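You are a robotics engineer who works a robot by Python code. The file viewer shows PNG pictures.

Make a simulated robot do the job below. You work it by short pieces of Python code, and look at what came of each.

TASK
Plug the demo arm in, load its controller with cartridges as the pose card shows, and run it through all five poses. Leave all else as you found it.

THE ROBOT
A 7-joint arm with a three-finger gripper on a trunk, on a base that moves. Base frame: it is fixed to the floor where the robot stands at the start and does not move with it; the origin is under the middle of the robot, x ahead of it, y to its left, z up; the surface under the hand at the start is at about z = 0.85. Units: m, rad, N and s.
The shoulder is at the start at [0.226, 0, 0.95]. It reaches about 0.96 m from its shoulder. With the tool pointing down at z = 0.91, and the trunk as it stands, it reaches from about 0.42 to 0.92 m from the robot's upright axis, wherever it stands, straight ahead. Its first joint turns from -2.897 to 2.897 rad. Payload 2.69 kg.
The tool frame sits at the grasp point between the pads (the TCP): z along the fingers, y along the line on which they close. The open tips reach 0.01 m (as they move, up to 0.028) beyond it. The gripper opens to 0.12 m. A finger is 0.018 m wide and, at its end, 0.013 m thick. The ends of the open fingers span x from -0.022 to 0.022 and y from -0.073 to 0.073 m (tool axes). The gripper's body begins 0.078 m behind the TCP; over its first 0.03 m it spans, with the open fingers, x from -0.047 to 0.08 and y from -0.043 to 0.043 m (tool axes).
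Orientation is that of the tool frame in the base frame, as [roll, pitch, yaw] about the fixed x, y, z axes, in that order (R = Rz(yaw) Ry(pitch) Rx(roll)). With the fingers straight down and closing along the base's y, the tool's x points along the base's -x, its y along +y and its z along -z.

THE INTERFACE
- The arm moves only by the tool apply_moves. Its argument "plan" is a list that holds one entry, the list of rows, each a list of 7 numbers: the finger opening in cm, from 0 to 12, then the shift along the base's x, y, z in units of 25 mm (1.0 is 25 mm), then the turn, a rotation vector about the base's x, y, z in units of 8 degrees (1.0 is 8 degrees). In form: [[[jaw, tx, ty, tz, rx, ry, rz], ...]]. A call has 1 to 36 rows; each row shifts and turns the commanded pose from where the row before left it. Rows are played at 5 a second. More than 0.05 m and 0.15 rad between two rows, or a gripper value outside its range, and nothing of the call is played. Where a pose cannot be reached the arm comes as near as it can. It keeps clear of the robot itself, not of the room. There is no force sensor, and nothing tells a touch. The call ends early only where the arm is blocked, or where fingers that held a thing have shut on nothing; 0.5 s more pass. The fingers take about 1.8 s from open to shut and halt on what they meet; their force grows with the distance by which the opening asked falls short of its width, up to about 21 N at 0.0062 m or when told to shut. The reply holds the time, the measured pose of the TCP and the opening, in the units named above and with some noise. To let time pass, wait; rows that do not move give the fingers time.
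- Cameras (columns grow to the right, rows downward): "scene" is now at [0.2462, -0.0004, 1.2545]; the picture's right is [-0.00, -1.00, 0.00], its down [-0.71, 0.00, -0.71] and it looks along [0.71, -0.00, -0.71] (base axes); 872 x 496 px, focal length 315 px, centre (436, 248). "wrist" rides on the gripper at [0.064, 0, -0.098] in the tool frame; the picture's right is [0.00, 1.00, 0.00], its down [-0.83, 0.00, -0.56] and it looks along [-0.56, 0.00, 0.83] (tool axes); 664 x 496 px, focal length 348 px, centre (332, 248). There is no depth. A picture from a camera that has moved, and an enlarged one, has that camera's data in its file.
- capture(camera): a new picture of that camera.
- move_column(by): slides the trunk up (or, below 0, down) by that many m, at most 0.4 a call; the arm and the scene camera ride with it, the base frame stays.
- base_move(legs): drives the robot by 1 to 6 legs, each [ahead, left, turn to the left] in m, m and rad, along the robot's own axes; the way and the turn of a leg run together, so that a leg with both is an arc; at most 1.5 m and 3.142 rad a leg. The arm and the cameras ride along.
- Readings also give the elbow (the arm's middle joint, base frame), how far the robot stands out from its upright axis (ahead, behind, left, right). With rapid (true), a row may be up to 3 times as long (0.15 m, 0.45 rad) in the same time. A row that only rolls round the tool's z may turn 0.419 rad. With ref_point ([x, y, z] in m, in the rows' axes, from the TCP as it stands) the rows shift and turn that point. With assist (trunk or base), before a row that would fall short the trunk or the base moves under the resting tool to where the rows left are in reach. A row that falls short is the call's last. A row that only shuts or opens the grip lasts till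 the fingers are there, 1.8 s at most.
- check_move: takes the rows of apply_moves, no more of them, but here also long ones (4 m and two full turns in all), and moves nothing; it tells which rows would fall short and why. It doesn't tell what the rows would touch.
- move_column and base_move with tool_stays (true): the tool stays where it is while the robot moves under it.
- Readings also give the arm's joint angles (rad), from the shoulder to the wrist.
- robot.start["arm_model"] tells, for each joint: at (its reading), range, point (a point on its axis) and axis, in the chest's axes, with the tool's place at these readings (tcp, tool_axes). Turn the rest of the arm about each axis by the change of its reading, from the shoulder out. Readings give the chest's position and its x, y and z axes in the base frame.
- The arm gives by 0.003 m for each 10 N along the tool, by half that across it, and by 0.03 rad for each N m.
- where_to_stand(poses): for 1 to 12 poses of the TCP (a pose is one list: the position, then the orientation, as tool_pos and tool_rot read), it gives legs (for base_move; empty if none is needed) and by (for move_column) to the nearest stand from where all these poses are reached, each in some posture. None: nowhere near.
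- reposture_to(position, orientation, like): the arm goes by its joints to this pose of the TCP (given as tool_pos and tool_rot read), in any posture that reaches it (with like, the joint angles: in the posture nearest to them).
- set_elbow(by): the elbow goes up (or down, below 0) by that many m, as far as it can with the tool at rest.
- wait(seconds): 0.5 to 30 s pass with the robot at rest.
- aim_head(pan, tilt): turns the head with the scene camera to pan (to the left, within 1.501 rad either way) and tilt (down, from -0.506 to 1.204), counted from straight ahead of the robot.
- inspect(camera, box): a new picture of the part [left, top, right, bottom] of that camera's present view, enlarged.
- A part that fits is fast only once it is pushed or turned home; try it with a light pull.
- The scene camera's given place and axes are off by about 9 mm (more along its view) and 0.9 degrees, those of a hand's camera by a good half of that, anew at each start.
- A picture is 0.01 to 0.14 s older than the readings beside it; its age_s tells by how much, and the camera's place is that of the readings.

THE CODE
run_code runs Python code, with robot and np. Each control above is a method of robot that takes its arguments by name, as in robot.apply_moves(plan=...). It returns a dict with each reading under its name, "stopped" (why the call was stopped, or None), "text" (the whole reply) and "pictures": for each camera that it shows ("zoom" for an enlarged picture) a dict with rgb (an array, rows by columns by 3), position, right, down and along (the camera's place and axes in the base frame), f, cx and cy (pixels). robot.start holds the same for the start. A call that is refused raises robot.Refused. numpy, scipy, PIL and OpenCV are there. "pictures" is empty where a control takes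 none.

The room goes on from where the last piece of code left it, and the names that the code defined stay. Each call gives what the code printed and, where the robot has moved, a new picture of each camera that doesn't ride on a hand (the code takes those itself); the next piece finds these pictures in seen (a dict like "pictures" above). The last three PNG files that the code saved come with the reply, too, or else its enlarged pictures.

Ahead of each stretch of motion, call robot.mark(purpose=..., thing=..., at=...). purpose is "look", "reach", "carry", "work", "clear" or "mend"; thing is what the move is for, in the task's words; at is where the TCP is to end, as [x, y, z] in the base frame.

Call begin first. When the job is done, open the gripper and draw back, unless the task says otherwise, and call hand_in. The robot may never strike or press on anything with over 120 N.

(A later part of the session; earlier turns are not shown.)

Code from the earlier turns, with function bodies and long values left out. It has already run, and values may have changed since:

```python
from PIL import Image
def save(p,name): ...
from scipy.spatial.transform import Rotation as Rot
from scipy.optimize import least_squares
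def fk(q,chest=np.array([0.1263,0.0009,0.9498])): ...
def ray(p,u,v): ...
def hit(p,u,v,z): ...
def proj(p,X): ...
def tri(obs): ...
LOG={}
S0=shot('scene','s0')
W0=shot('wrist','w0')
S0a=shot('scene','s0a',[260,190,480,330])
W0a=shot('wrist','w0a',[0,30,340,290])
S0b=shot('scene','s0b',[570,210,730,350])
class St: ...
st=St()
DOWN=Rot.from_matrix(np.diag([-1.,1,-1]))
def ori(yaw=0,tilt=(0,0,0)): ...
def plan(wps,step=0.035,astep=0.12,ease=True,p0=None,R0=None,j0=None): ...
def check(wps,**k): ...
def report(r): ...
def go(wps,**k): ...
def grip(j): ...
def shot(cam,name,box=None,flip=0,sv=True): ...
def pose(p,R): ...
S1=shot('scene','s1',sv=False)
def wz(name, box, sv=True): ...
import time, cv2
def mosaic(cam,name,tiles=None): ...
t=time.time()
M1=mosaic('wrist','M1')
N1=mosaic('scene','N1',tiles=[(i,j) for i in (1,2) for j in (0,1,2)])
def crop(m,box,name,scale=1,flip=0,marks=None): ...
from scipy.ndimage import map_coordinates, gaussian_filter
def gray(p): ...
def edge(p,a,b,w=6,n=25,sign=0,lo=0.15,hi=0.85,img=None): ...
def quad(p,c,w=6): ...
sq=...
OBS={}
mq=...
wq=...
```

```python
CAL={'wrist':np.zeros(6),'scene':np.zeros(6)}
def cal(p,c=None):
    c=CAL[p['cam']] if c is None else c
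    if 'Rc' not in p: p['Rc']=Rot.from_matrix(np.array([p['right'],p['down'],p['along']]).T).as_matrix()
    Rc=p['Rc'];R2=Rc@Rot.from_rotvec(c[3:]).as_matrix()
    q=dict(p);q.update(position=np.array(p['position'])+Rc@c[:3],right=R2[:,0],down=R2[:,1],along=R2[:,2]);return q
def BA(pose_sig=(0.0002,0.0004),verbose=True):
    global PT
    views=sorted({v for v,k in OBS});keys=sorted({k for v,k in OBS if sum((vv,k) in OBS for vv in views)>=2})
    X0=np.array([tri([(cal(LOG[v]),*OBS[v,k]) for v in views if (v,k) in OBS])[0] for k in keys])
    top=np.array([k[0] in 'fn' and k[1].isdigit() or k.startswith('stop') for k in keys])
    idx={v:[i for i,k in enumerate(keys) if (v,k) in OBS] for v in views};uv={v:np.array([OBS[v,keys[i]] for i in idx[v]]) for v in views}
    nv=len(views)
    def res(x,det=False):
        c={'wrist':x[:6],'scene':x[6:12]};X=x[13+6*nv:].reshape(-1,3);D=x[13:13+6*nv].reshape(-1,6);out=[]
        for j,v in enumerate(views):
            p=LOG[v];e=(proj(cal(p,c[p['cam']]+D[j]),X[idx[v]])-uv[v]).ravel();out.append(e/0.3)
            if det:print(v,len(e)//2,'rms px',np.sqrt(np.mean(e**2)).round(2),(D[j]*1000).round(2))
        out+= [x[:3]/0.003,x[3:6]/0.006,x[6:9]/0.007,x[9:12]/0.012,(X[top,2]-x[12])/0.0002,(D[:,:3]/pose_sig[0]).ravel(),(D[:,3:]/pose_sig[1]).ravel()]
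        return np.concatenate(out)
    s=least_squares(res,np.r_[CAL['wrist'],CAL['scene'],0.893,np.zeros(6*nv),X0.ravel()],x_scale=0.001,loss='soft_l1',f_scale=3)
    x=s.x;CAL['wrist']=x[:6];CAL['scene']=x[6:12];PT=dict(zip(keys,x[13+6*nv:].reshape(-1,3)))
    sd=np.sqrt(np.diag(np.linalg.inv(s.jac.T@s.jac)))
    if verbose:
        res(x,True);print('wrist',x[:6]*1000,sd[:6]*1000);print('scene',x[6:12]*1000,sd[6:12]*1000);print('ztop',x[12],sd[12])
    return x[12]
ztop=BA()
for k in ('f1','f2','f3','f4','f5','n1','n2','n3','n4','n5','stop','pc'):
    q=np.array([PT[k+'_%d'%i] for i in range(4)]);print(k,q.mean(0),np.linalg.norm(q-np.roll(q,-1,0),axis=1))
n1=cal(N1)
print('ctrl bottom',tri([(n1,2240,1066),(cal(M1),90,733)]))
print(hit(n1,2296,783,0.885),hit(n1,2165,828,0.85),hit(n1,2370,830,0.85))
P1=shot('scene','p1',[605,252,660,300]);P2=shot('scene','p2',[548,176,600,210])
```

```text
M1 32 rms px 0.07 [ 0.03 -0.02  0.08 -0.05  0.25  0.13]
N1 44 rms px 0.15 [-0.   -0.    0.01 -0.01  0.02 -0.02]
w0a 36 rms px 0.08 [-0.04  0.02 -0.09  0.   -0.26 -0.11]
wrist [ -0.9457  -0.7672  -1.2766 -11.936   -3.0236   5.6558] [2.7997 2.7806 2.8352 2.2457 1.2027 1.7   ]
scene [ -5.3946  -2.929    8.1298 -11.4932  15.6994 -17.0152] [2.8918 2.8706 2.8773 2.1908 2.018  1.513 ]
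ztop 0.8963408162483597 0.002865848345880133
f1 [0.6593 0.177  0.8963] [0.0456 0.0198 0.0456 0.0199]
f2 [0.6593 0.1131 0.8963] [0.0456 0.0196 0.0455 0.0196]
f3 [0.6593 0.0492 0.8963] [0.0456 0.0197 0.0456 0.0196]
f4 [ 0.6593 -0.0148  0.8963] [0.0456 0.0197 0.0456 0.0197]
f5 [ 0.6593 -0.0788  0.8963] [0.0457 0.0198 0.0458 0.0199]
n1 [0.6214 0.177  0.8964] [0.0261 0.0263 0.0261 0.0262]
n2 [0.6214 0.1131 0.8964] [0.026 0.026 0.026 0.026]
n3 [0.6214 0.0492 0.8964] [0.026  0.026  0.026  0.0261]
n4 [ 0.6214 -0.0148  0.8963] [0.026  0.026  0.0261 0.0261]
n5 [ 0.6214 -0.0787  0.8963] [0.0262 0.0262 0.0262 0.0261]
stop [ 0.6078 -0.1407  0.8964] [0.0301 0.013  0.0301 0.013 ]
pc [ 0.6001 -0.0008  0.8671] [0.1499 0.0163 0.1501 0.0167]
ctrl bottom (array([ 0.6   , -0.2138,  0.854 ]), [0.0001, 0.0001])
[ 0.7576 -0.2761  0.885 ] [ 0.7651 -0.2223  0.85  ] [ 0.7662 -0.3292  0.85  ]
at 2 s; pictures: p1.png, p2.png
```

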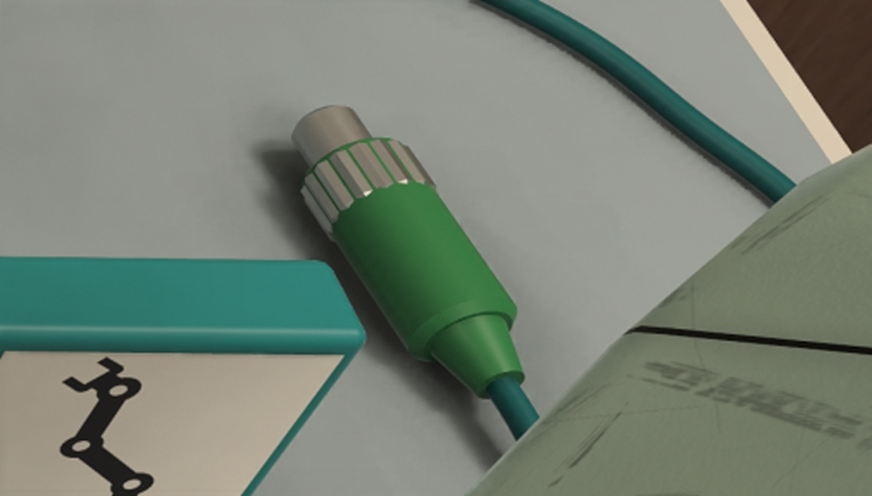

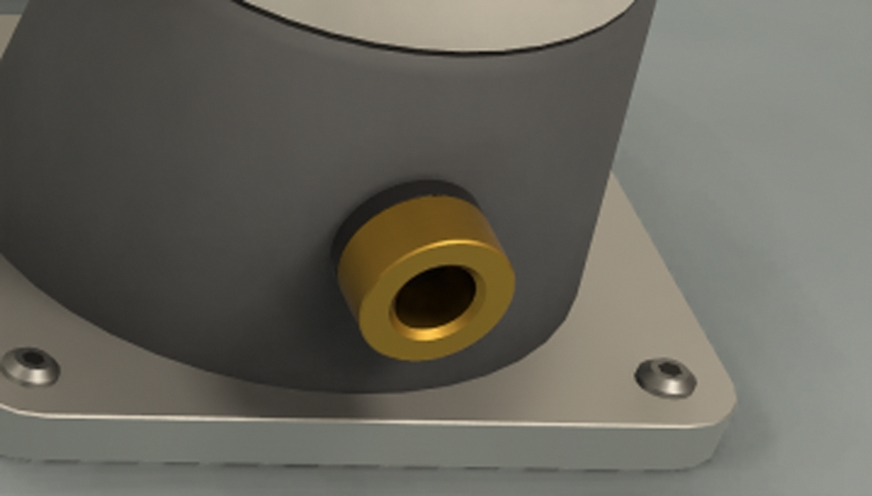

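```python
def hitp(p,u,v,ax,val):
    o,d=ray(p,u,v);return o+d*(val-o[ax])/d[ax]
p1=cal(P1);p2=cal(P2)
for uv in ((323,130),(360,185),(385,222),(466,322),(502,385)):print(hit(p1,*uv,0.863))
print('screws',hit(p2,30,366,0.860),hit(p2,667,378,0.860))
yc=(hit(p2,30,366,0.860)[1]+hit(p2,667,378,0.860)[1])/2
print('sock',hitp(p2,437,300,1,yc),'disc',hitp(n1,2345,602,1,yc))
s0=cal(S0)
for uv in ((642,99),(635,120),(630,133)):print(hitp(s0,*uv,0,0.79))
for uv in ((1500,510),(1500,541),(1345,510),(1330,540),(90,492),(79,520)):print('cart top',hit(n1,uv[0]+1000,uv[1]+600,0.925))
m1=cal(M1)
print('yellow',tri([(n1,1585,1113),(m1,1495,310)]),'purple',tri([(n1,1796,1117),(m1,922,311)]))
print('cable',[hit(s0,*uv,0.855) for uv in ((570,239),(625,246),(660,267),(690,310),(680,328),(655,316))])
crop(M1,(400,700,2400,1600),'a',0.8)
crop(N1,(1280,400,1980,900),'b',2)
```

```text
[ 0.5982 -0.3137  0.863 ]
[ 0.5866 -0.3148  0.863 ]
[ 0.579  -0.3155  0.863 ]
[ 0.5594 -0.3195  0.863 ]
[ 0.5475 -0.3197  0.863 ]
screws [ 0.7721 -0.2315  0.86  ] [ 0.7718 -0.3218  0.86  ]
sock [ 0.7573 -0.2767  0.8833] disc [ 0.7799 -0.2767  0.9696]
[ 0.79   -0.3404  1.0583]
[ 0.79   -0.3456  1.0235]
[ 0.79   -0.3478  1.0001]
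cart top [ 0.5199 -0.2576  0.925 ]
cart top [ 0.5068 -0.252   0.925 ]
cart top [ 0.5191 -0.2047  0.925 ]
cart top [ 0.5064 -0.1955  0.925 ]
cart top [0.5201 0.2122 0.925 ]
cart top [0.5084 0.2116 0.925 ]
yellow (array([0.515 , 0.0493, 0.9236]), [0.0001, 0.0001]) purple (array([ 0.5152, -0.0204,  0.9224]), [0.0002, 0.0002])
cable [array([ 0.6667, -0.2509,  0.855 ]), array([ 0.6506, -0.3459,  0.855 ]), array([ 0.6014, -0.385 ,  0.855 ]), array([ 0.5162, -0.3876,  0.855 ]), array([ 0.4855, -0.3554,  0.855 ]), array([ 0.5051, -0.3287,  0.855 ])]
at 2 s; pictures: a.png, b.png
```

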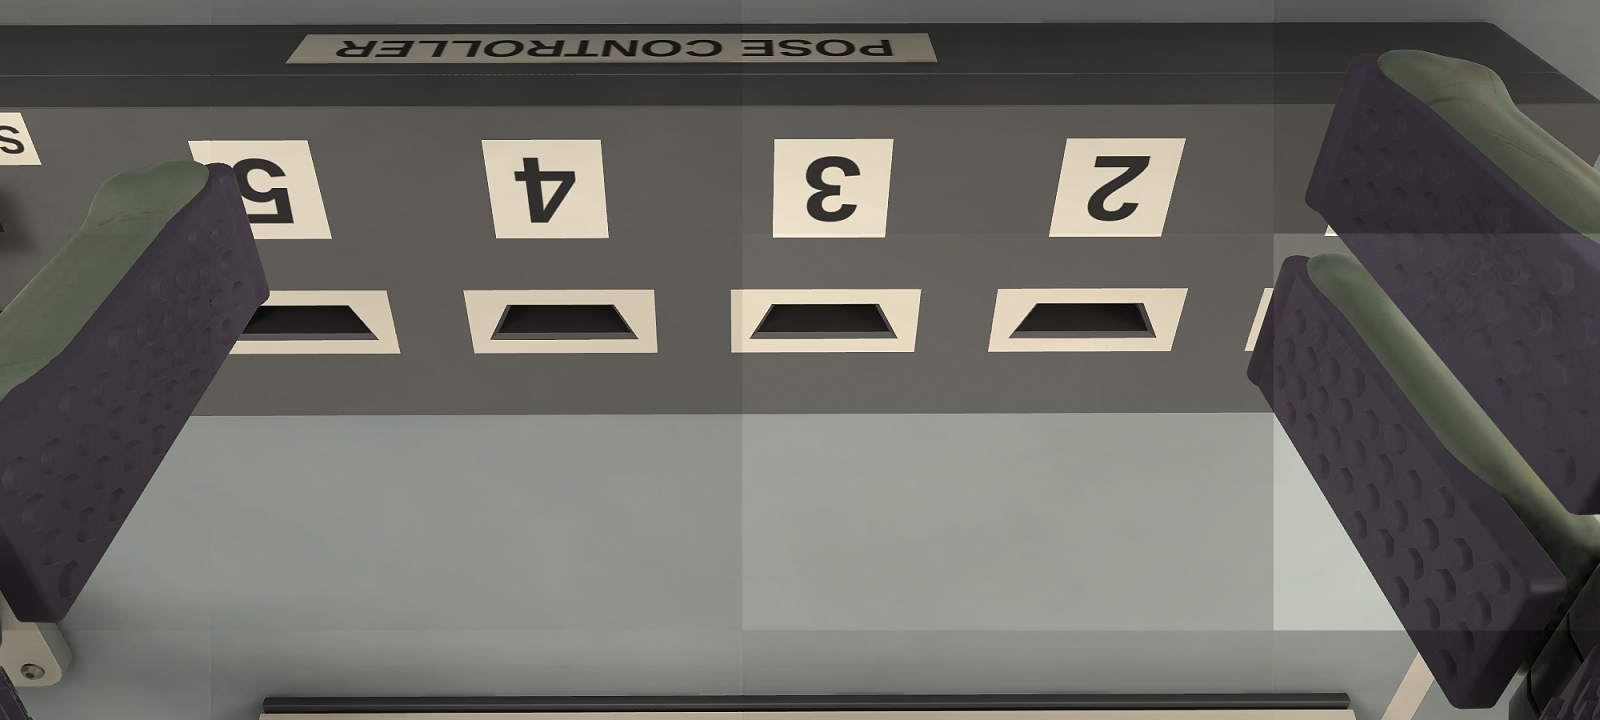

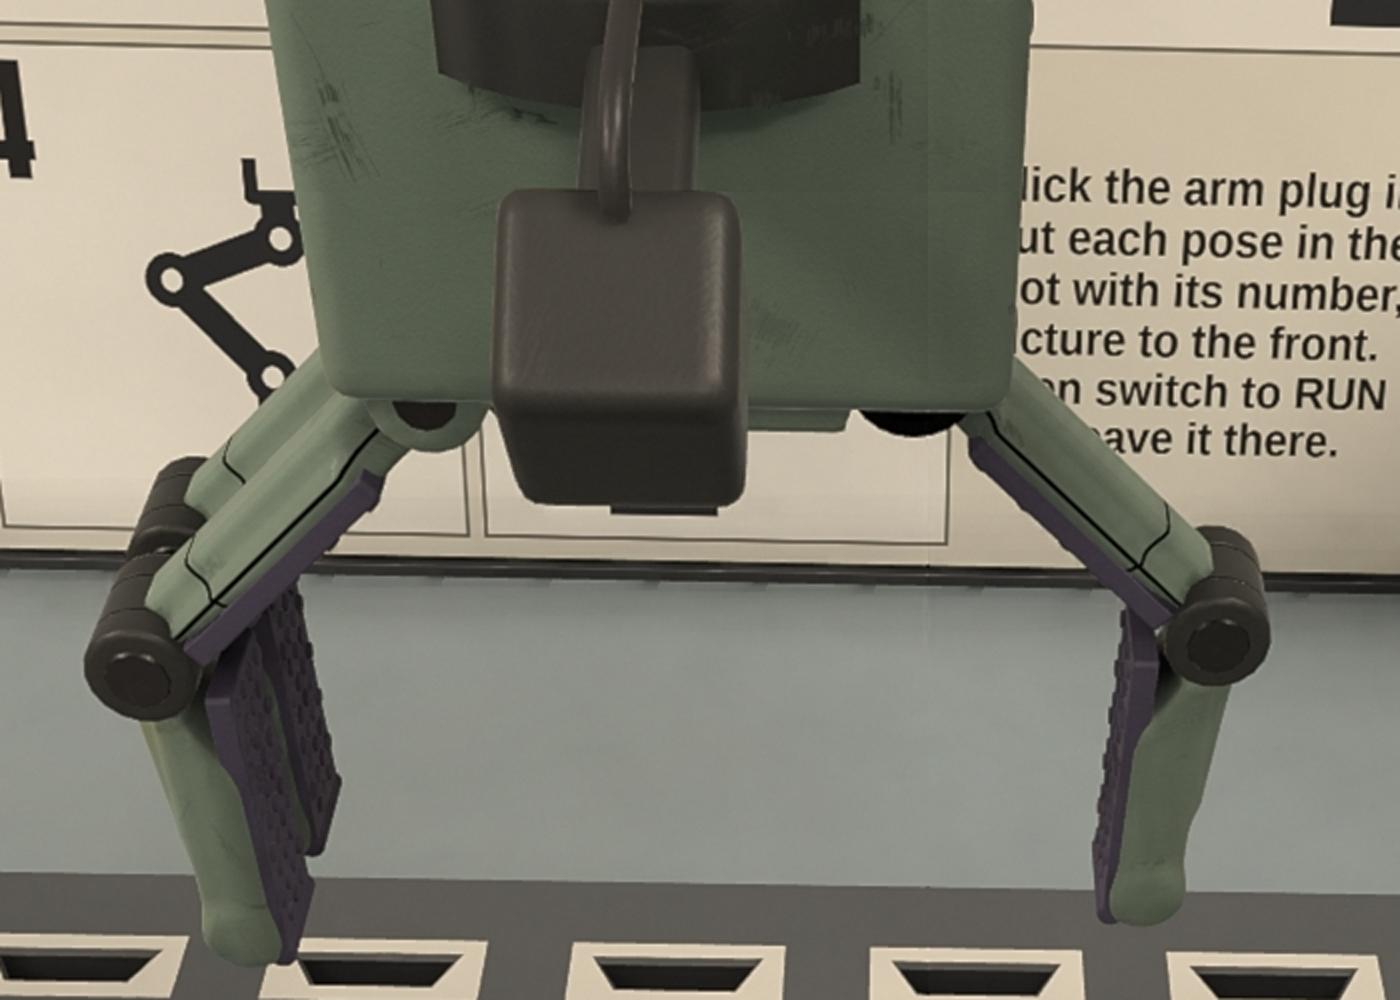

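```python
def ori2(yaw,lean): return Rot.from_euler('z',yaw,degrees=True)*Rot.from_euler('y',-lean,degrees=True)*DOWN
Rg=ori2(7,10);print(Rg.as_matrix())
w=[((0.553,-0.2,1.0),ori2(4,6),8),((0.548,-0.319,0.96),Rg,5)]
t=check(w+[((0.562,-0.318,0.884),None,None),((0.60,-0.30,0.91),ori2(0,10),None),((0.735,-0.277,0.905),None,None)])
if 'every' in t:
    go(w)
    M2=mosaic('wrist','M2');crop(M2,(0,0,2656,1984),'a',0.5)
```

```text
[[-0.9775 -0.1219  0.1724]
 [-0.12    0.9925  0.0212]
 [-0.1736  0.     -0.9848]]
20 would fall short: row 13 (row 13: joint 6, 7 at its end (1 is at the shoulder); short by 0.033 m and 0.017 rad; another posture of the arm reaches the last pose; with assist the robot looks for a place from which the rows are in reach)
at 2 s; pictures: scene
```

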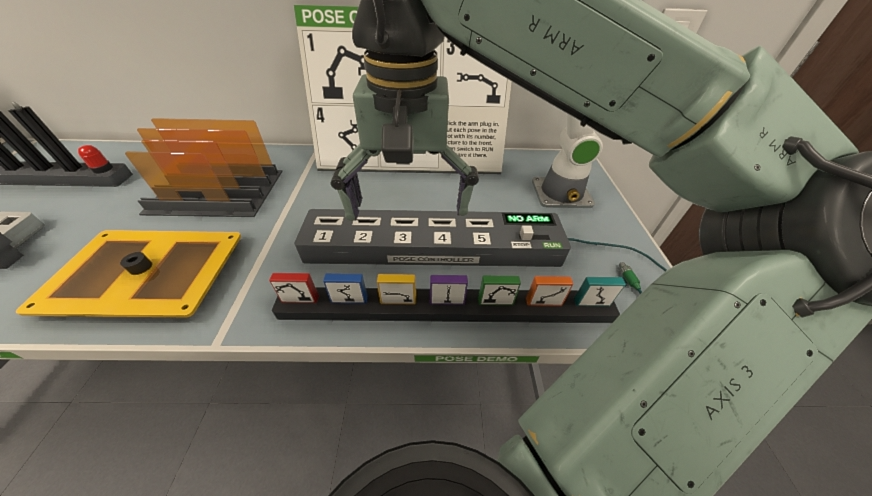

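```python
def ik(p,R,qi,ez,chest):
    def res(q):
        t,Rm,pts=fk(q,np.array(chest))
        return np.r_[(t-p)*10,Rot.from_matrix(Rm@R.as_matrix().T).as_rotvec(),(pts[3,2]-ez)*3]
    s=least_squares(res,qi);return s.x,np.linalg.norm(s.fun),fk(s.x,np.array(chest))[2][3]
qn=np.array(st.r['joint angles'])
for ch in ([0.126,0,0.949],[0.126,0,1.03],[0.126,0,0.88]):
    print('chest',ch)
    for dz in (-0.05,0.0,0.05,0.1,0.15,0.2):
        q,e,el=ik(np.array((0.562,-0.318,0.884)),Rg,qn+[0.6,0,0,0,0,0,-0.9],ch[2]+dz,ch);print(dz,q.round(2),round(e,4),el.round(3))
```

```text
chest [0.126, 0, 0.949]
-0.05 [ 1.63  1.37 -0.95  1.93 -1.57  2.04 -3.03] 0.0 [ 0.234 -0.358  0.899]
0.0 [ 1.72  1.53 -1.09  1.93 -1.45  1.87 -3.04] 0.0 [ 0.203 -0.361  0.949]
0.05 [ 1.79  1.67 -1.2   1.93 -1.35  1.7  -3.07] 0.0 [ 0.181 -0.355  0.999]
0.1 [ 1.84  1.83 -1.3   1.93 -1.24  1.55 -3.12] 0.0 [ 0.166 -0.342  1.049]
0.15 [ 1.88  1.98 -1.4   1.93 -1.12  1.4  -3.18] 0.0 [ 0.16  -0.322  1.099]
0.2 [ 1.9   2.15 -1.51  1.93 -0.98  1.25 -3.27] 0.0 [ 0.162 -0.295  1.149]
chest [0.126, 0, 1.03]
-0.05 [ 1.77  1.4  -1.22  2.01 -1.6   1.78 -3.06] 0.0 [ 0.188 -0.356  0.98 ]
0.0 [ 1.82  1.55 -1.32  2.01 -1.5   1.63 -3.07] 0.0 [ 0.172 -0.358  1.03 ]
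0.05 [ 1.85  1.7  -1.42  2.01 -1.4   1.48 -3.08] 0.0 [ 0.163 -0.353  1.08 ]
0.1 [ 1.86  1.85 -1.51  2.01 -1.3   1.33 -3.12] 0.0 [ 0.16  -0.341  1.13 ]
0.15 [ 1.86  2.   -1.61  2.01 -1.18  1.18 -3.17] 0.0 [ 0.165 -0.323  1.18 ]
0.2 [ 1.84  2.18 -1.73  2.01 -1.03  1.03 -3.26] 0.0 [ 0.179 -0.298  1.23 ]
chest [0.126, 0, 0.88]
-0.05 [ 1.42  1.36 -0.67  1.82 -1.64  2.32 -3.01] 0.0 [ 0.301 -0.35   0.83 ]
0.0 [ 1.58  1.51 -0.86  1.82 -1.47  2.1  -3.01] 0.0 [ 0.25  -0.361  0.88 ]
0.05 [ 1.69  1.66 -1.01  1.82 -1.34  1.91 -3.05] 0.0 [ 0.213 -0.358  0.93 ]
0.1 [ 1.78  1.81 -1.13  1.82 -1.22  1.75 -3.1 ] 0.0 [ 0.187 -0.345  0.98 ]
0.15 [ 1.84  1.97 -1.24  1.82 -1.09  1.59 -3.17] 0.0 [ 0.17  -0.324  1.03 ]
0.2 [ 1.9   2.14 -1.35  1.82 -0.95  1.44 -3.26] 0.0 [ 0.163 -0.295  1.08 ]
at 2 s; pictures: none, as the robot has not moved
```

```python
Rc_=ori2(-90,0)
jobs=[('plug',(0.562,-0.318,0.884),Rg),('preplug',(0.548,-0.319,0.96),Rg),('sock',(0.735,-0.277,0.905),ori2(0,10)),('blue',(0.515,0.12,0.925),Rc_),('green',(0.515,-0.09,0.925),Rc_),('greenup',(0.515,-0.09,0.99),Rc_),('teal',(0.515,-0.23,0.925),Rc_),('s1',(0.659,0.177,0.97),Rc_),('s5',(0.659,-0.079,0.97),Rc_)]
for b in ((-0.08,-0.12),(-0.10,-0.08),(-0.12,0)):
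    print(b);ch=[0.126+b[0],b[1],0.949]
    cam=dict(cal(S1));cam['position']=cam['position']+[b[0],b[1],0]
    for n_,p,R in jobs:
        q,e,el=ik(np.array(p),R,qn+([0,0,0,0,0,0,1.3] if R is Rc_ else [0.3,0,0,0,0,0,-0.5]),1.06,ch);print('  ',n_,q.round(2),round(e,4),el.round(3),'elbow px',proj(cam,el).round(),'tcp px',proj(cam,np.array(p)-[0,0,0.06]).round())
```

```text
(-0.08, -0.12)
   plug [ 1.54  1.86 -1.31  1.97 -1.26  1.53 -2.78] 0.0 [ 0.192 -0.461  1.06 ] elbow px [1129.  501.] tcp px [540. 260.]
   preplug [ 1.51  1.84 -1.11  1.88 -1.22  1.74 -2.77] 0.0 [ 0.199 -0.46   1.06 ] elbow px [1104.  482.] tcp px [555. 235.]
   sock [ 1.    1.87 -1.43  1.38 -1.37  1.6  -2.73] 0.0 [ 0.359 -0.39   1.06 ] elbow px [750. 252.] tcp px [505. 194.]
   blue [ 0.41  1.85 -1.22  1.85 -1.19  1.82 -0.02] 0.0 [ 0.474 -0.225  1.06 ] elbow px [531. 175.] tcp px [285. 261.]
   green [ 1.02  1.84 -1.12  2.08 -1.1   1.81 -0.4 ] 0.0 [ 0.351 -0.396  1.06 ] elbow px [764. 259.] tcp px [415. 262.]
   greenup [ 0.93  1.83 -0.97  1.95 -1.06  2.   -0.36] 0.0 [ 0.373 -0.379  1.06 ] elbow px [727. 241.] tcp px [413. 233.]
   teal [ 1.37  1.84 -1.14  2.03 -1.12  1.81 -0.8 ] 0.0 [ 0.246 -0.45   1.06 ] elbow px [975. 389.] tcp px [500. 264.]
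   s1 [ 0.06  1.85 -1.25  1.13 -1.44  1.97 -0.43] 0.0 [ 0.49  -0.108  1.06 ] elbow px [425. 165.] tcp px [272. 185.]
   s5 [ 0.7   1.85 -1.19  1.5  -1.3   1.96 -0.67] 0.0 [ 0.428 -0.317  1.06 ] elbow px [631. 201.] tcp px [411. 188.]
(-0.1, -0.08)
   plug [ 1.52  1.86 -1.35  1.84 -1.27  1.52 -2.9 ] 0.0 [ 0.177 -0.42   1.06 ] elbow px [1110.  487.] tcp px [559. 252.]
   preplug [ 1.49  1.84 -1.15  1.76 -1.25  1.74 -2.89] 0.0 [ 0.184 -0.419  1.06 ] elbow px [1088.  470.] tcp px [575. 227.]
   sock [ 0.98  1.87 -1.47  1.22 -1.36  1.59 -2.86] 0.0 [ 0.347 -0.344  1.06 ] elbow px [737. 246.] tcp px [522. 189.]
   blue [ 0.51  1.85 -1.21  1.86 -1.19  1.82 -0.12] 0.0 [ 0.441 -0.219  1.06 ] elbow px [565. 182.] tcp px [313. 252.]
   green [ 1.1   1.84 -1.15  2.02 -1.13  1.81 -0.54] 0.0 [ 0.31  -0.371  1.06 ] elbow px [801. 279.] tcp px [439. 254.]
   greenup [ 1.01  1.83 -0.99  1.9  -1.1   2.   -0.5 ] 0.0 [ 0.333 -0.355  1.06 ] elbow px [761. 258.] tcp px [440. 225.]
   teal [ 1.39  1.85 -1.19  1.93 -1.17  1.81 -0.93] 0.0 [ 0.219 -0.412  1.06 ] elbow px [992. 401.] tcp px [522. 255.]
   s1 [ 0.14  1.85 -1.25  1.14 -1.43  1.97 -0.5 ] 0.0 [ 0.47  -0.095  1.06 ] elbow px [449. 165.] tcp px [297. 180.]
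   s5 [ 0.74  1.85 -1.2   1.42 -1.33  1.96 -0.79] 0.0 [ 0.401 -0.287  1.06 ] elbow px [644. 206.] tcp px [433. 182.]
(-0.12, 0)
   plug [ 1.5   1.87 -1.43  1.6  -1.27  1.52 -3.12] 0.0 [ 0.164 -0.339  1.06 ] elbow px [1088.  470.] tcp px [597. 245.]
   preplug [ 1.48  1.85 -1.22  1.52 -1.29  1.74 -3.12] 0.0 [ 0.171 -0.338  1.06 ] elbow px [1069.  456.] tcp px [617. 220.]
   sock [ 0.92  1.88 -1.57  0.92 -1.32  1.59 -3.12] 0.0 [ 0.342 -0.251  1.06 ] elbow px [712. 234.] tcp px [555. 184.]
   blue [ 0.72  1.85 -1.2   1.9  -1.18  1.82 -0.29] 0.0 [ 0.385 -0.202  1.06 ] elbow px [638. 204.] tcp px [363. 244.]
   green [ 1.24  1.85 -1.19  1.93 -1.17  1.81 -0.78] 0.0 [ 0.249 -0.313  1.06 ] elbow px [880. 326.] tcp px [485. 246.]
   greenup [ 1.15  1.83 -1.03  1.8  -1.15  2.01 -0.75] 0.0 [ 0.272 -0.301  1.06 ] elbow px [834. 298.] tcp px [491. 217.]
   teal [ 1.44  1.85 -1.25  1.75 -1.22  1.82 -1.17] 0.0 [ 0.184 -0.335  1.06 ] elbow px [1032.  428.] tcp px [566. 247.]
   s1 [ 0.31  1.85 -1.24  1.2  -1.41  1.97 -0.61] 0.0 [ 0.442 -0.073  1.06 ] elbow px [501. 170.] tcp px [342. 174.]
   s5 [ 0.82  1.85 -1.23  1.31 -1.37  1.97 -1.  ] 0.0 [ 0.363 -0.229  1.06 ] elbow px [675. 218.] tcp px [474. 177.]
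at 2 s; pictures: none, as the robot has not moved
```

```python
robot.mark(purpose='reach',thing="demo arm's plug",at=[0.562,-0.318,0.884])
r=robot.base_move(legs=[[-0.04,-0.09,0]]);print(r['text'])
report(r);st.p=st.mp.copy();st.R=st.mR
w=[((0.535,-0.21,1.0),ori2(4,6),8),((0.548,-0.319,0.96),Rg,5)]
t=check(w+[((0.562,-0.318,0.884),None,None),((0.60,-0.30,0.91),ori2(0,10),None),((0.735,-0.277,0.905),None,None)],step=0.025)
M2=mosaic('wrist','M2');crop(M2,(0,0,2656,1984),'a',0.5)
N2=mosaic('scene','N2',tiles=[(i,j) for i in (1,2) for j in (0,1,2)])
print(N2['position'],N2['along'],M2['position'],M2['along'])
```

```text
clock: 3.8
tool_pos: [0.5156, -0.0606, 1.0095]
tool_rot: [3.14, 0.001, 3.14]
finger_gap: 0.12
joint angles: [1.051, 1.944, -0.929, 2.018, -0.916, 1.922, -1.927]
elbow: [0.3721, -0.3613, 1.1005]
trunk travel left (down, up): [-0.526, 0.087]
robot x, y, heading: [-0.0401, -0.0924, 0.003]
stands out: [0.602, 0.306, 0.306, 0.335]
chest position: [0.0858, -0.0905, 0.9494]
chest axes: [[1.0, -0.0016, 0.0], [0.0016, 1.0, -0.0001], [0.0, 0.0001, 1.0]]
head pan, tilt: [-0.003, 0.787]
t 3.8 pos [ 0.5156 -0.0606  1.0095] err mm [-39.4 -90.6  -0.5] rot err deg [ 0.09 -0.06 -0.09] gap 0.12 stopped None
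   q [1.051, 1.944, -0.929, 2.018, -0.916, 1.922, -1.927] elbow [0.3721, -0.3613, 1.1005] chest [0.0858, -0.0905, 0.9494]
24 every row is in reach
[ 0.2066 -0.0912  1.254 ] [ 0.7053 -0.0042 -0.7089] [ 0.4501 -0.06    1.1073] [ 0.5554  0.0017 -0.8315]
at 4 s; pictures: scene, a.png
```

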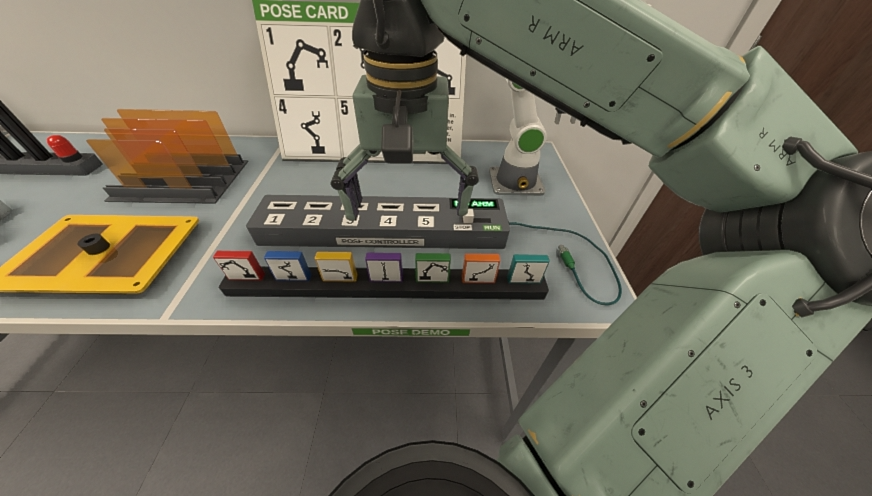

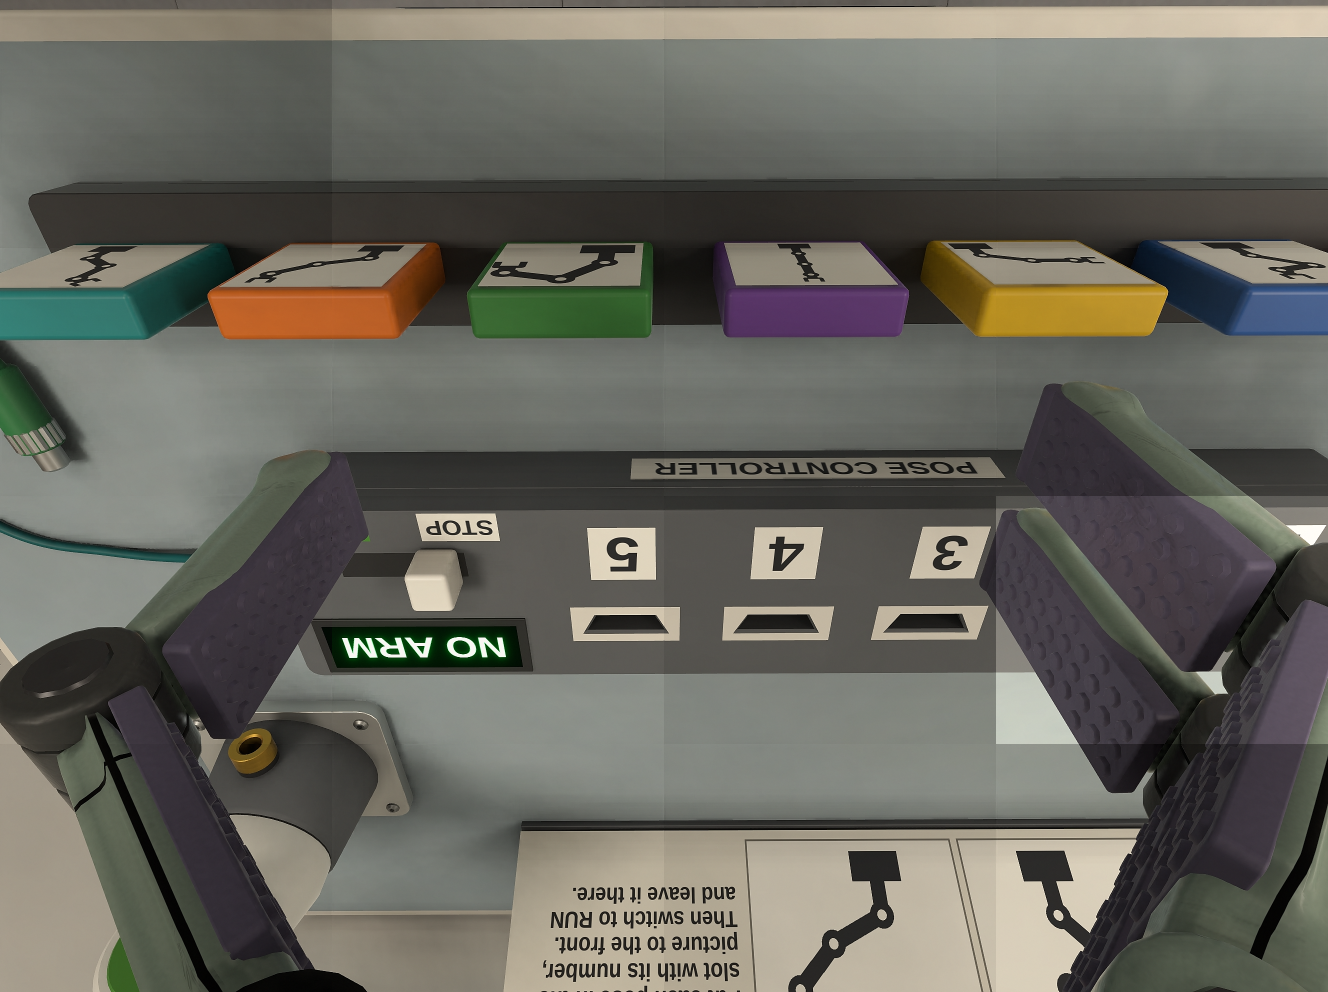

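```python
LABS=['f1','f2','f3','f4','f5','n1','n2','n3','n4','n5','stop','pc']
def addview(name,w=6,thr=0.25,labs=None):
    p=LOG[name];gray(p);c=cal(p);H,W=p['rgb'].shape[:2];got=[]
    for k in (labs or LABS):
        X=np.array([PT[k+'_%d'%i] for i in range(4)])
        if ((X-c['position'])@c['along']).min()<0.03:continue
        uv=proj(c,X)
        if uv.min()<5 or uv[:,0].max()>W-5 or uv[:,1].max()>H-5:continue
        try:q,e=quad(p,uv,w)
        except Exception:continue
        d=q-uv
        if e<thr and np.abs(d-d.mean(0)).max()<2.5:
            for i in range(4):OBS[name,k+'_%d'%i]=q[i]
            got.append((k,tuple(d.mean(0).round(1).tolist())))
    print(name,got)
addview('M2');addview('N2',4)
P3=shot('scene','p3',[500,150,645,233],sv=False);P4=shot('scene','p4',[500,220,645,303],sv=False)
go(w)
M3=mosaic('wrist','M3');crop(M3,(0,0,2656,1984),'a',0.5)
addview('M3',8)
```

```text
M2 [('f3', (3.2, 1.0)), ('f4', (3.9, 0.6)), ('f5', (4.4, -0.0)), ('n3', (3.7, 1.2)), ('n4', (4.7, 0.6)), ('n5', (5.3, -0.0)), ('stop', (6.2, -0.5)), ('pc', (4.5, 1.2))]
N2 [('f1', (0.1, -0.4)), ('f2', (0.2, -0.3)), ('f4', (0.3, -0.2)), ('f5', (0.3, -0.3)), ('n1', (0.1, -0.5)), ('n2', (0.2, -0.5)), ('n4', (0.2, -0.3)), ('n5', (0.2, -0.3)), ('stop', (0.3, -0.1)), ('pc', (0.1, -0.3))]
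t 6.4 pos [ 0.5479 -0.3194  0.9624] err mm [-0.1 -0.4  2.4] rot err deg [-0.1   0.08  0.12] gap 0.0496 stopped None
   q [1.613, 1.777, -1.042, 1.937, -1.222, 1.808, -2.822] elbow [0.2034, -0.4382, 1.0396] chest [0.0856, -0.091, 0.9494]
M3 [('stop', (12.4, -1.5))]
at 6 s; pictures: scene, a.png
```

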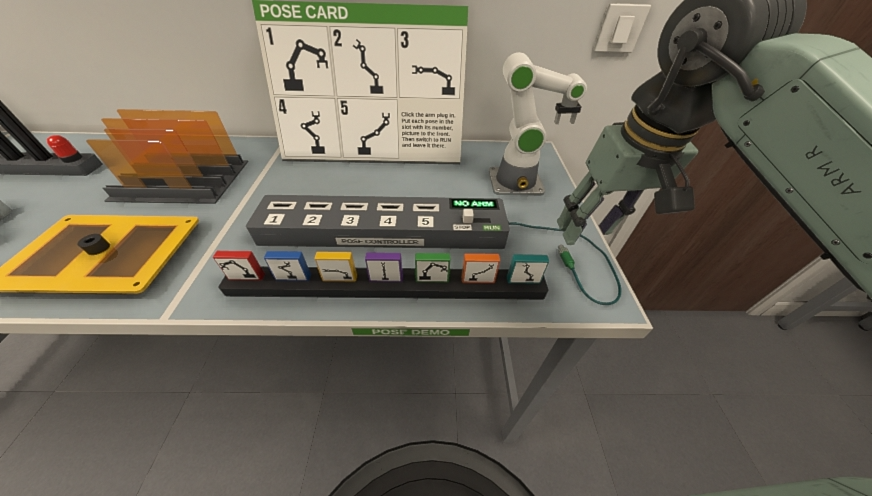

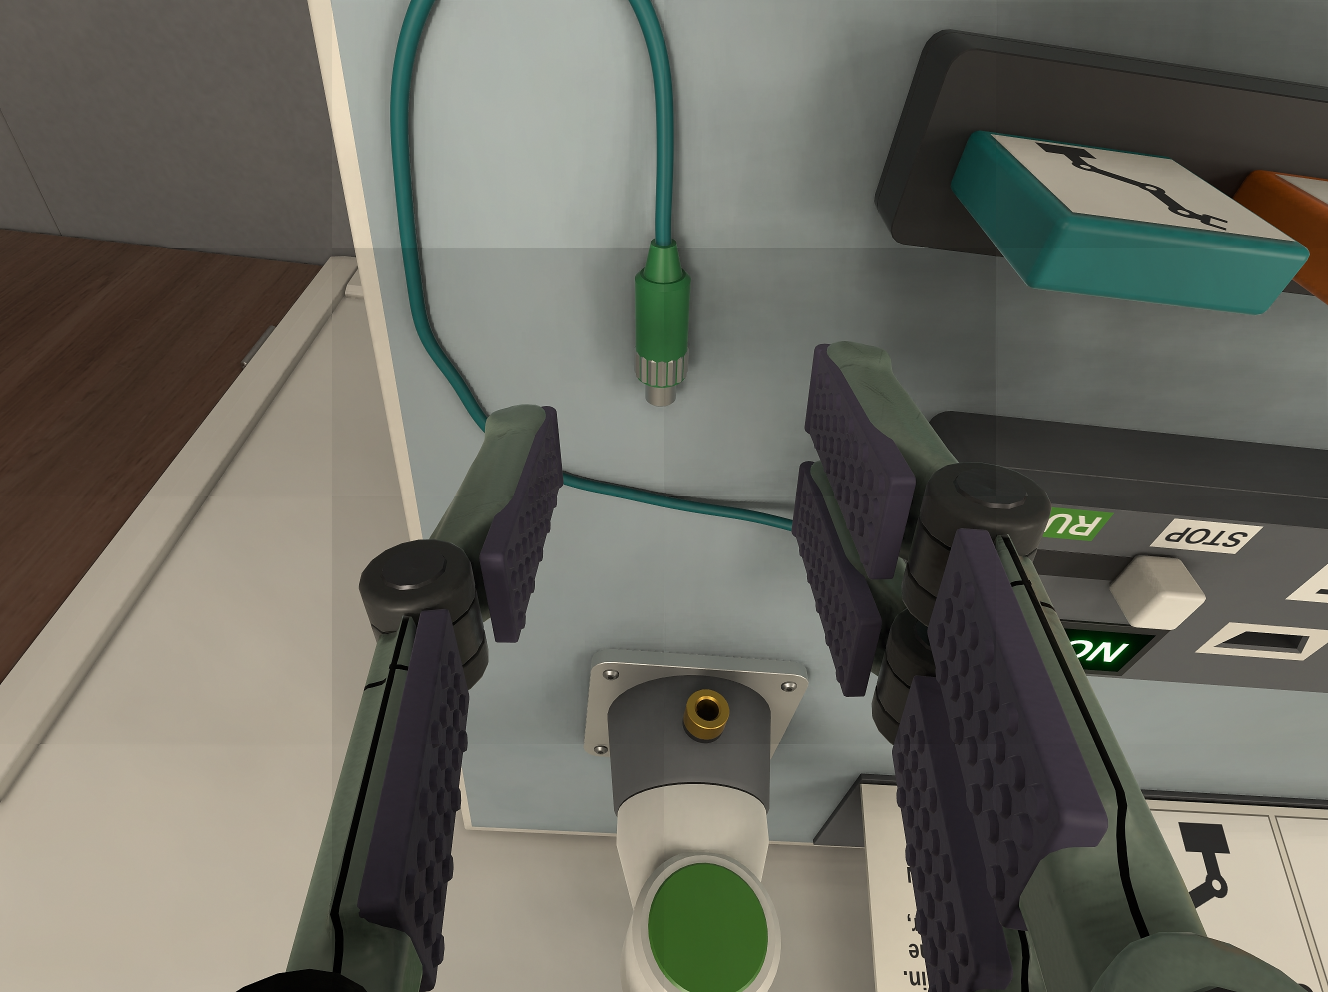

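```python
N3=mosaic('scene','N3');addview('N3',4)
addview('M3',16,labs=['f5','stop'])
crop(M3,(1200,440,1450,850),'a',3);crop(M3,(1160,1280,1640,1540),'b',3);crop(N3,(850,0,2500,1250),'c',1)
```

```text
N3 [('f1', (0.6, -0.0)), ('f2', (0.6, -0.0)), ('f3', (0.6, -0.0)), ('f4', (0.5, -0.0)), ('f5', (0.5, -0.0)), ('n1', (0.6, -0.2)), ('n2', (0.6, -0.1)), ('n3', (0.6, -0.1)), ('n4', (0.5, -0.1)), ('n5', (0.4, -0.1)), ('stop', (0.4, -0.0)), ('pc', (0.4, -0.1))]
M3 [('stop', (12.4, -1.5))]
at 6 s; pictures: a.png, b.png, c.png
```

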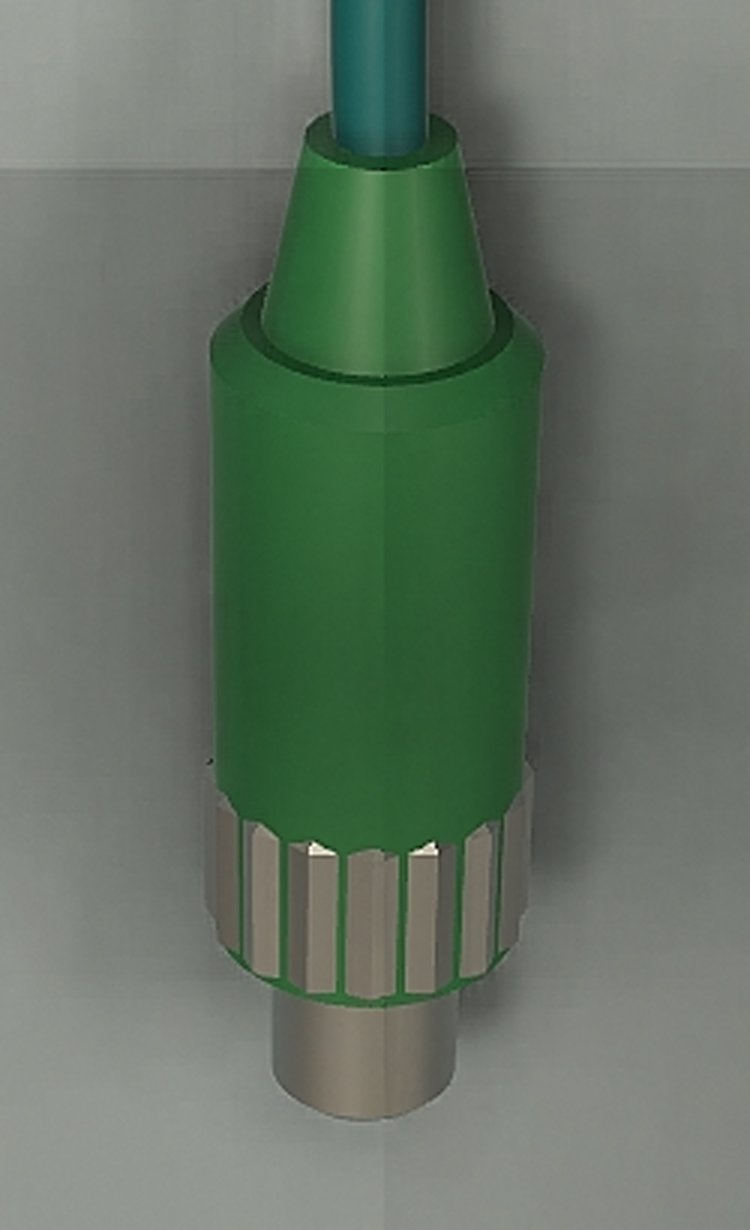

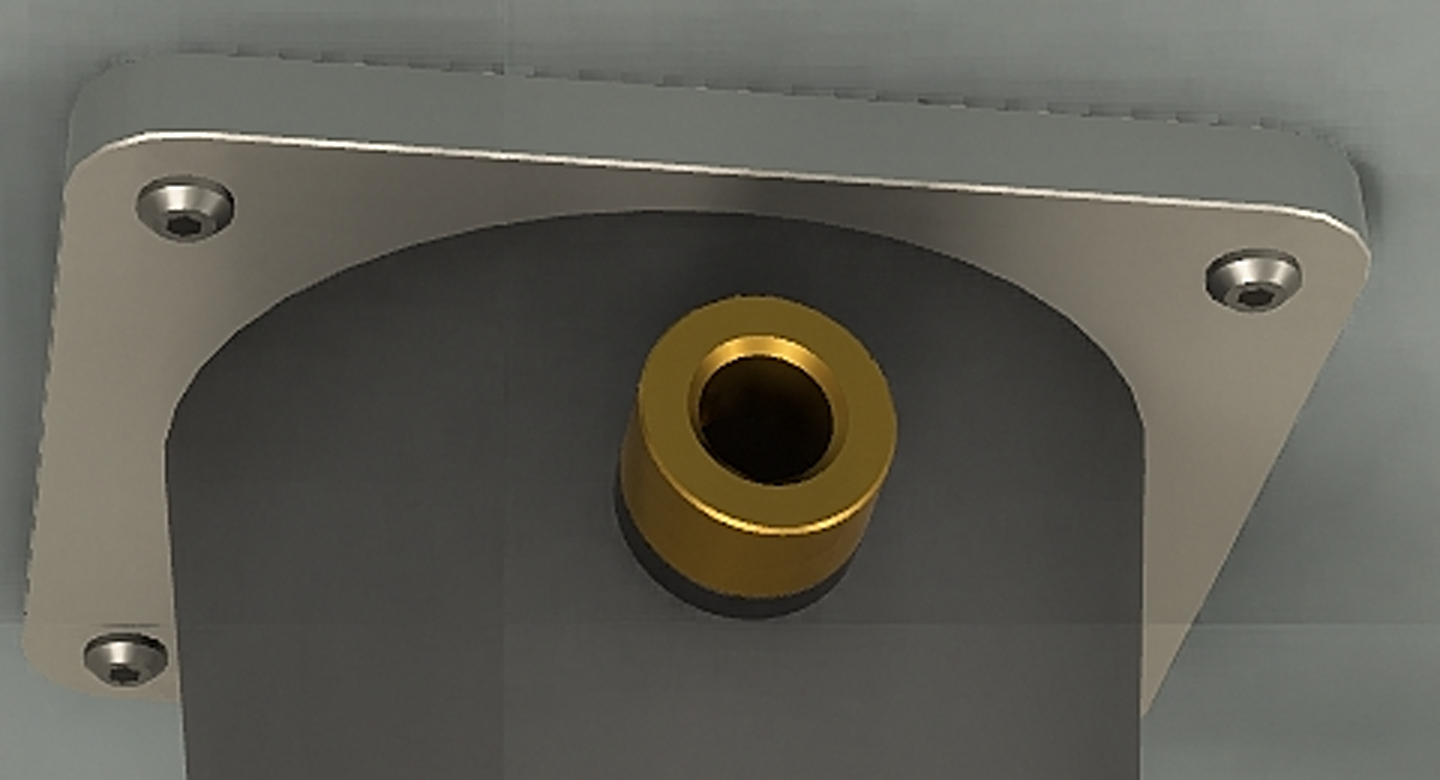

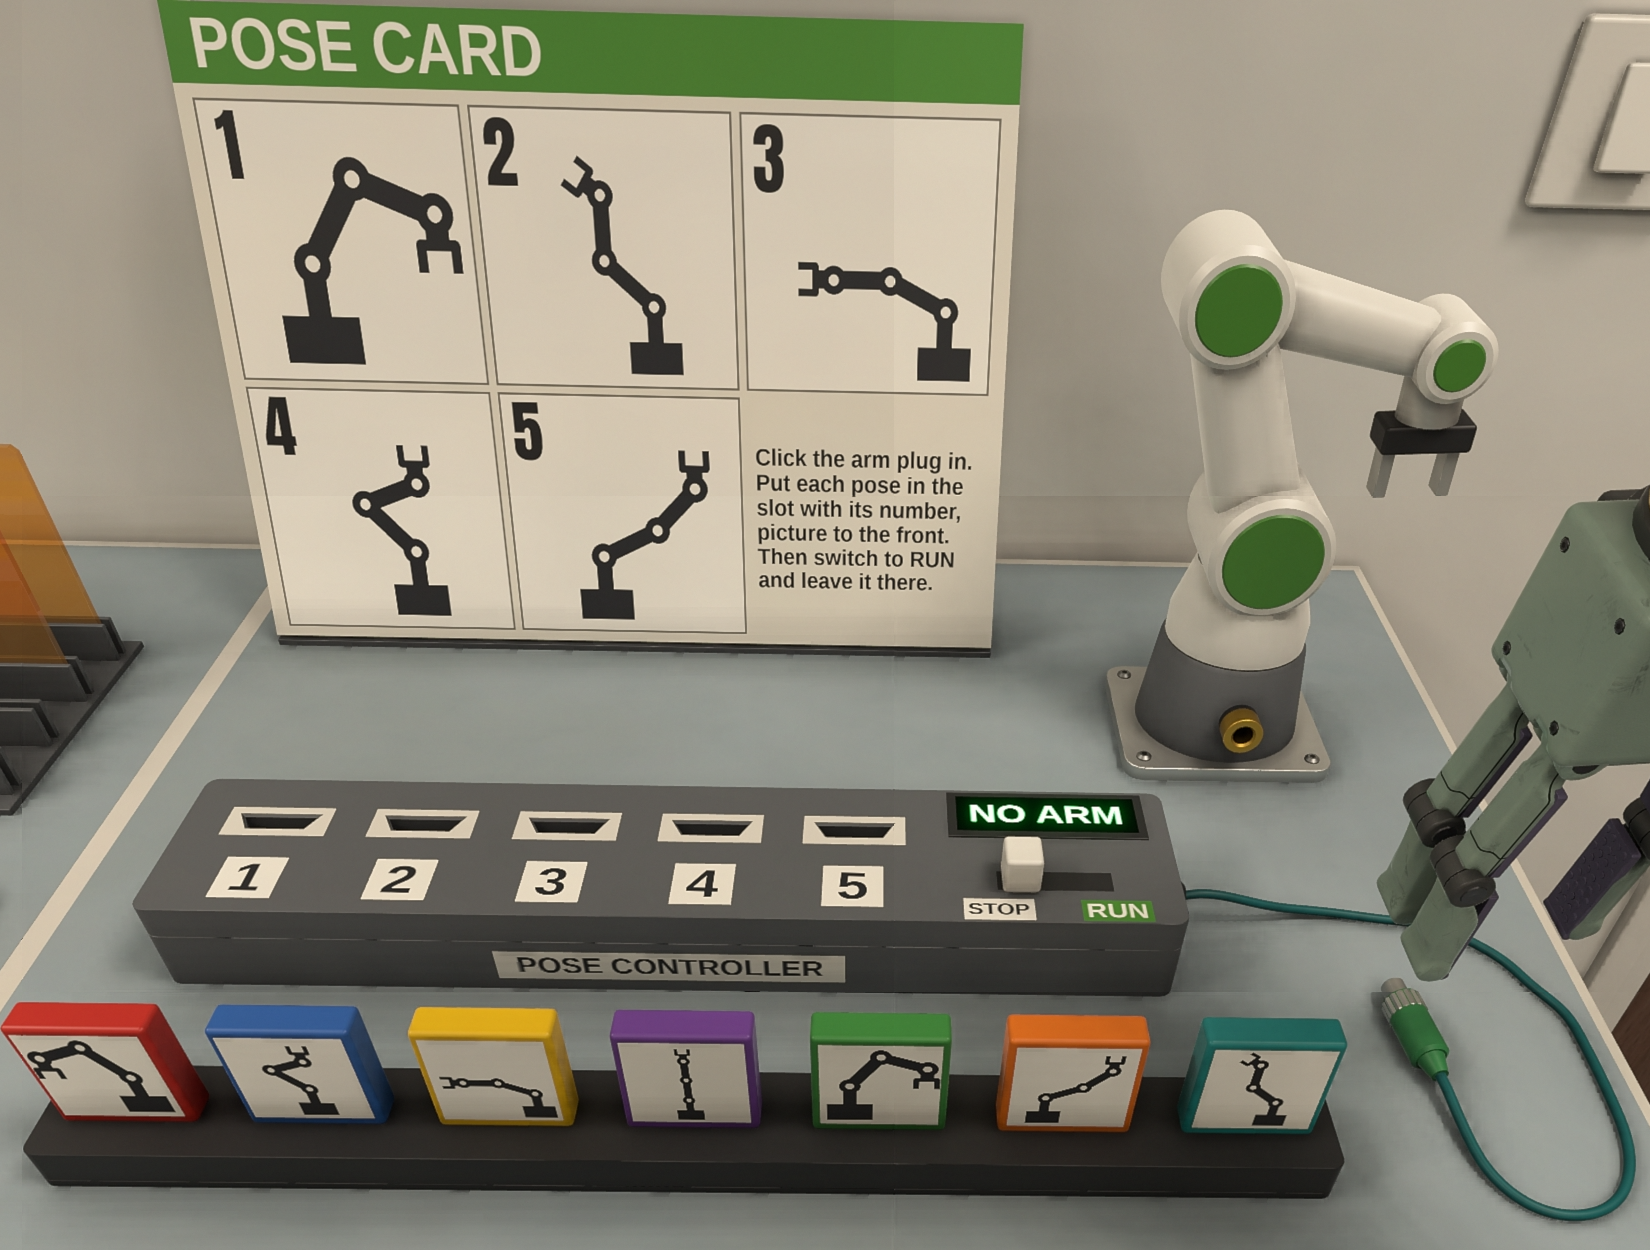

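```python
def addq(view,k,c,w=4,thr=0.5):
    q,e=quad(LOG[view],np.array(c,float),w);print(view,k,round(e,2),np.abs(q-c).max().round(1),end='; ')
    if e<thr:
        for i in range(4):OBS[view,k+'_%d'%i]=q[i]
# label corners: TL,TR,BR,BL as seen from the front
for k,c in {'Lred':[(5,1034),(139,1036),(189,1120),(66,1118)],'Lblue':[(209,1037),(344,1039),(378,1122),(255,1120)],'Lyellow':[(413,1040),(548,1042),(566,1124),(443,1122)],'Lpurple':[(616,1043),(750,1045),(753,1126),(630,1124)],'Lgreen':[(816,1045),(947,1047),(938,1128),(817,1126)],'Lorange':[(1014,1048),(1145,1050),(1124,1129),(1002,1128)],'Lteal':[(1211,1050),(1342,1052),(1306,1131),(1185,1130)]}.items():
    addq('N3',k,np.array(c)+[850,0],3)
for k,c in {'Lred':[(82,526),(227,528),(257,611),(127,609)],'Lblue':[(298,529),(444,531),(455,612),(327,611)],'Lyellow':[(513,532),(657,534),(654,614),(525,613)],'Lpurple':[(724,535),(866,537),(854,616),(726,615)],'Lgreen':[(934,538),(1077,540),(1050,618),(922,617)],'Lorange':[(1145,540),(1287,542),(1243,620),(1116,619)],'Lteal':[(1355,543),(1496,545),(1437,622),(1311,621)]}.items():
    addq('N1',k,np.array(c)+[1000,600],3)
for k,c in {'Lyellow':[(1158,284),(994,284),(936,241),(1075,240)],'Lpurple':[(901,285),(735,285),(722,242),(861,241)],'Lgreen':[(642,286),(476,286),(507,243),(645,243)],'Lorange':[(384,286),(219,287),(292,244),(430,243)]}.items():
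    addq('M2',k,np.array(c)*2,4)
addq('M3','Lteal',np.array([(1294,247),(1070,211),(990,134),(1171,160)])*2,4)
addq('M3','f5',np.array([(1306,660),(1196,652),(1226,622),(1339,631)])*2,4)
OBS['M3','scR']=np.array([1160+184/3,1280+224/3]);OBS['M3','scL']=np.array([1160+1256/3,1280+296/3]);OBS['M3','sock']=np.array([1160+768/3,1280+411/3])
print()
def sheet(items,name,size=120,scale=4):
    ims=[]
    for v,(u,w_) in items:
        l,t=int(u-size/2),int(w_-size/2)
        im=np.array(Image.fromarray(LOG[v]['rgb']).crop((l,t,l+size,t+size)));ims.append(cv2.resize(im,None,fx=scale,fy=scale,interpolation=cv2.INTER_CUBIC));print(v,l,t)
    Image.fromarray(np.hstack(ims)).save(name+'.png')
crop(N3,(1950,650,2200,790),'a',5);crop(N1,(2130,690,2380,830),'b',5);crop(M2,(360,1400,840,1640),'c',3)
```

```text
N3 Lred 0.21 3.3; N3 Lblue 0.1 3.5; N3 Lyellow 1.26 7.0; N3 Lpurple 0.11 5.9; N3 Lgreen 0.24 3.2; N3 Lorange 0.09 4.4; N3 Lteal 1.13 8.3; N1 Lred 0.26 6.0; N1 Lblue 0.1 7.4; N1 Lyellow 1.4 6.4; N1 Lpurple 0.11 5.3; N1 Lgreen 0.48 5.6; N1 Lorange 1.06 7.6; N1 Lteal 0.71 7.5; M2 Lyellow 0.78 9.2; M2 Lpurple 0.11 4.9; M2 Lgreen 0.17 3.9; M2 Lorange 0.88 10.3; M3 Lteal 1.6 16.2; M3 f5 0.14 8.6;
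at 6 s; pictures: a.png, b.png, c.png
```

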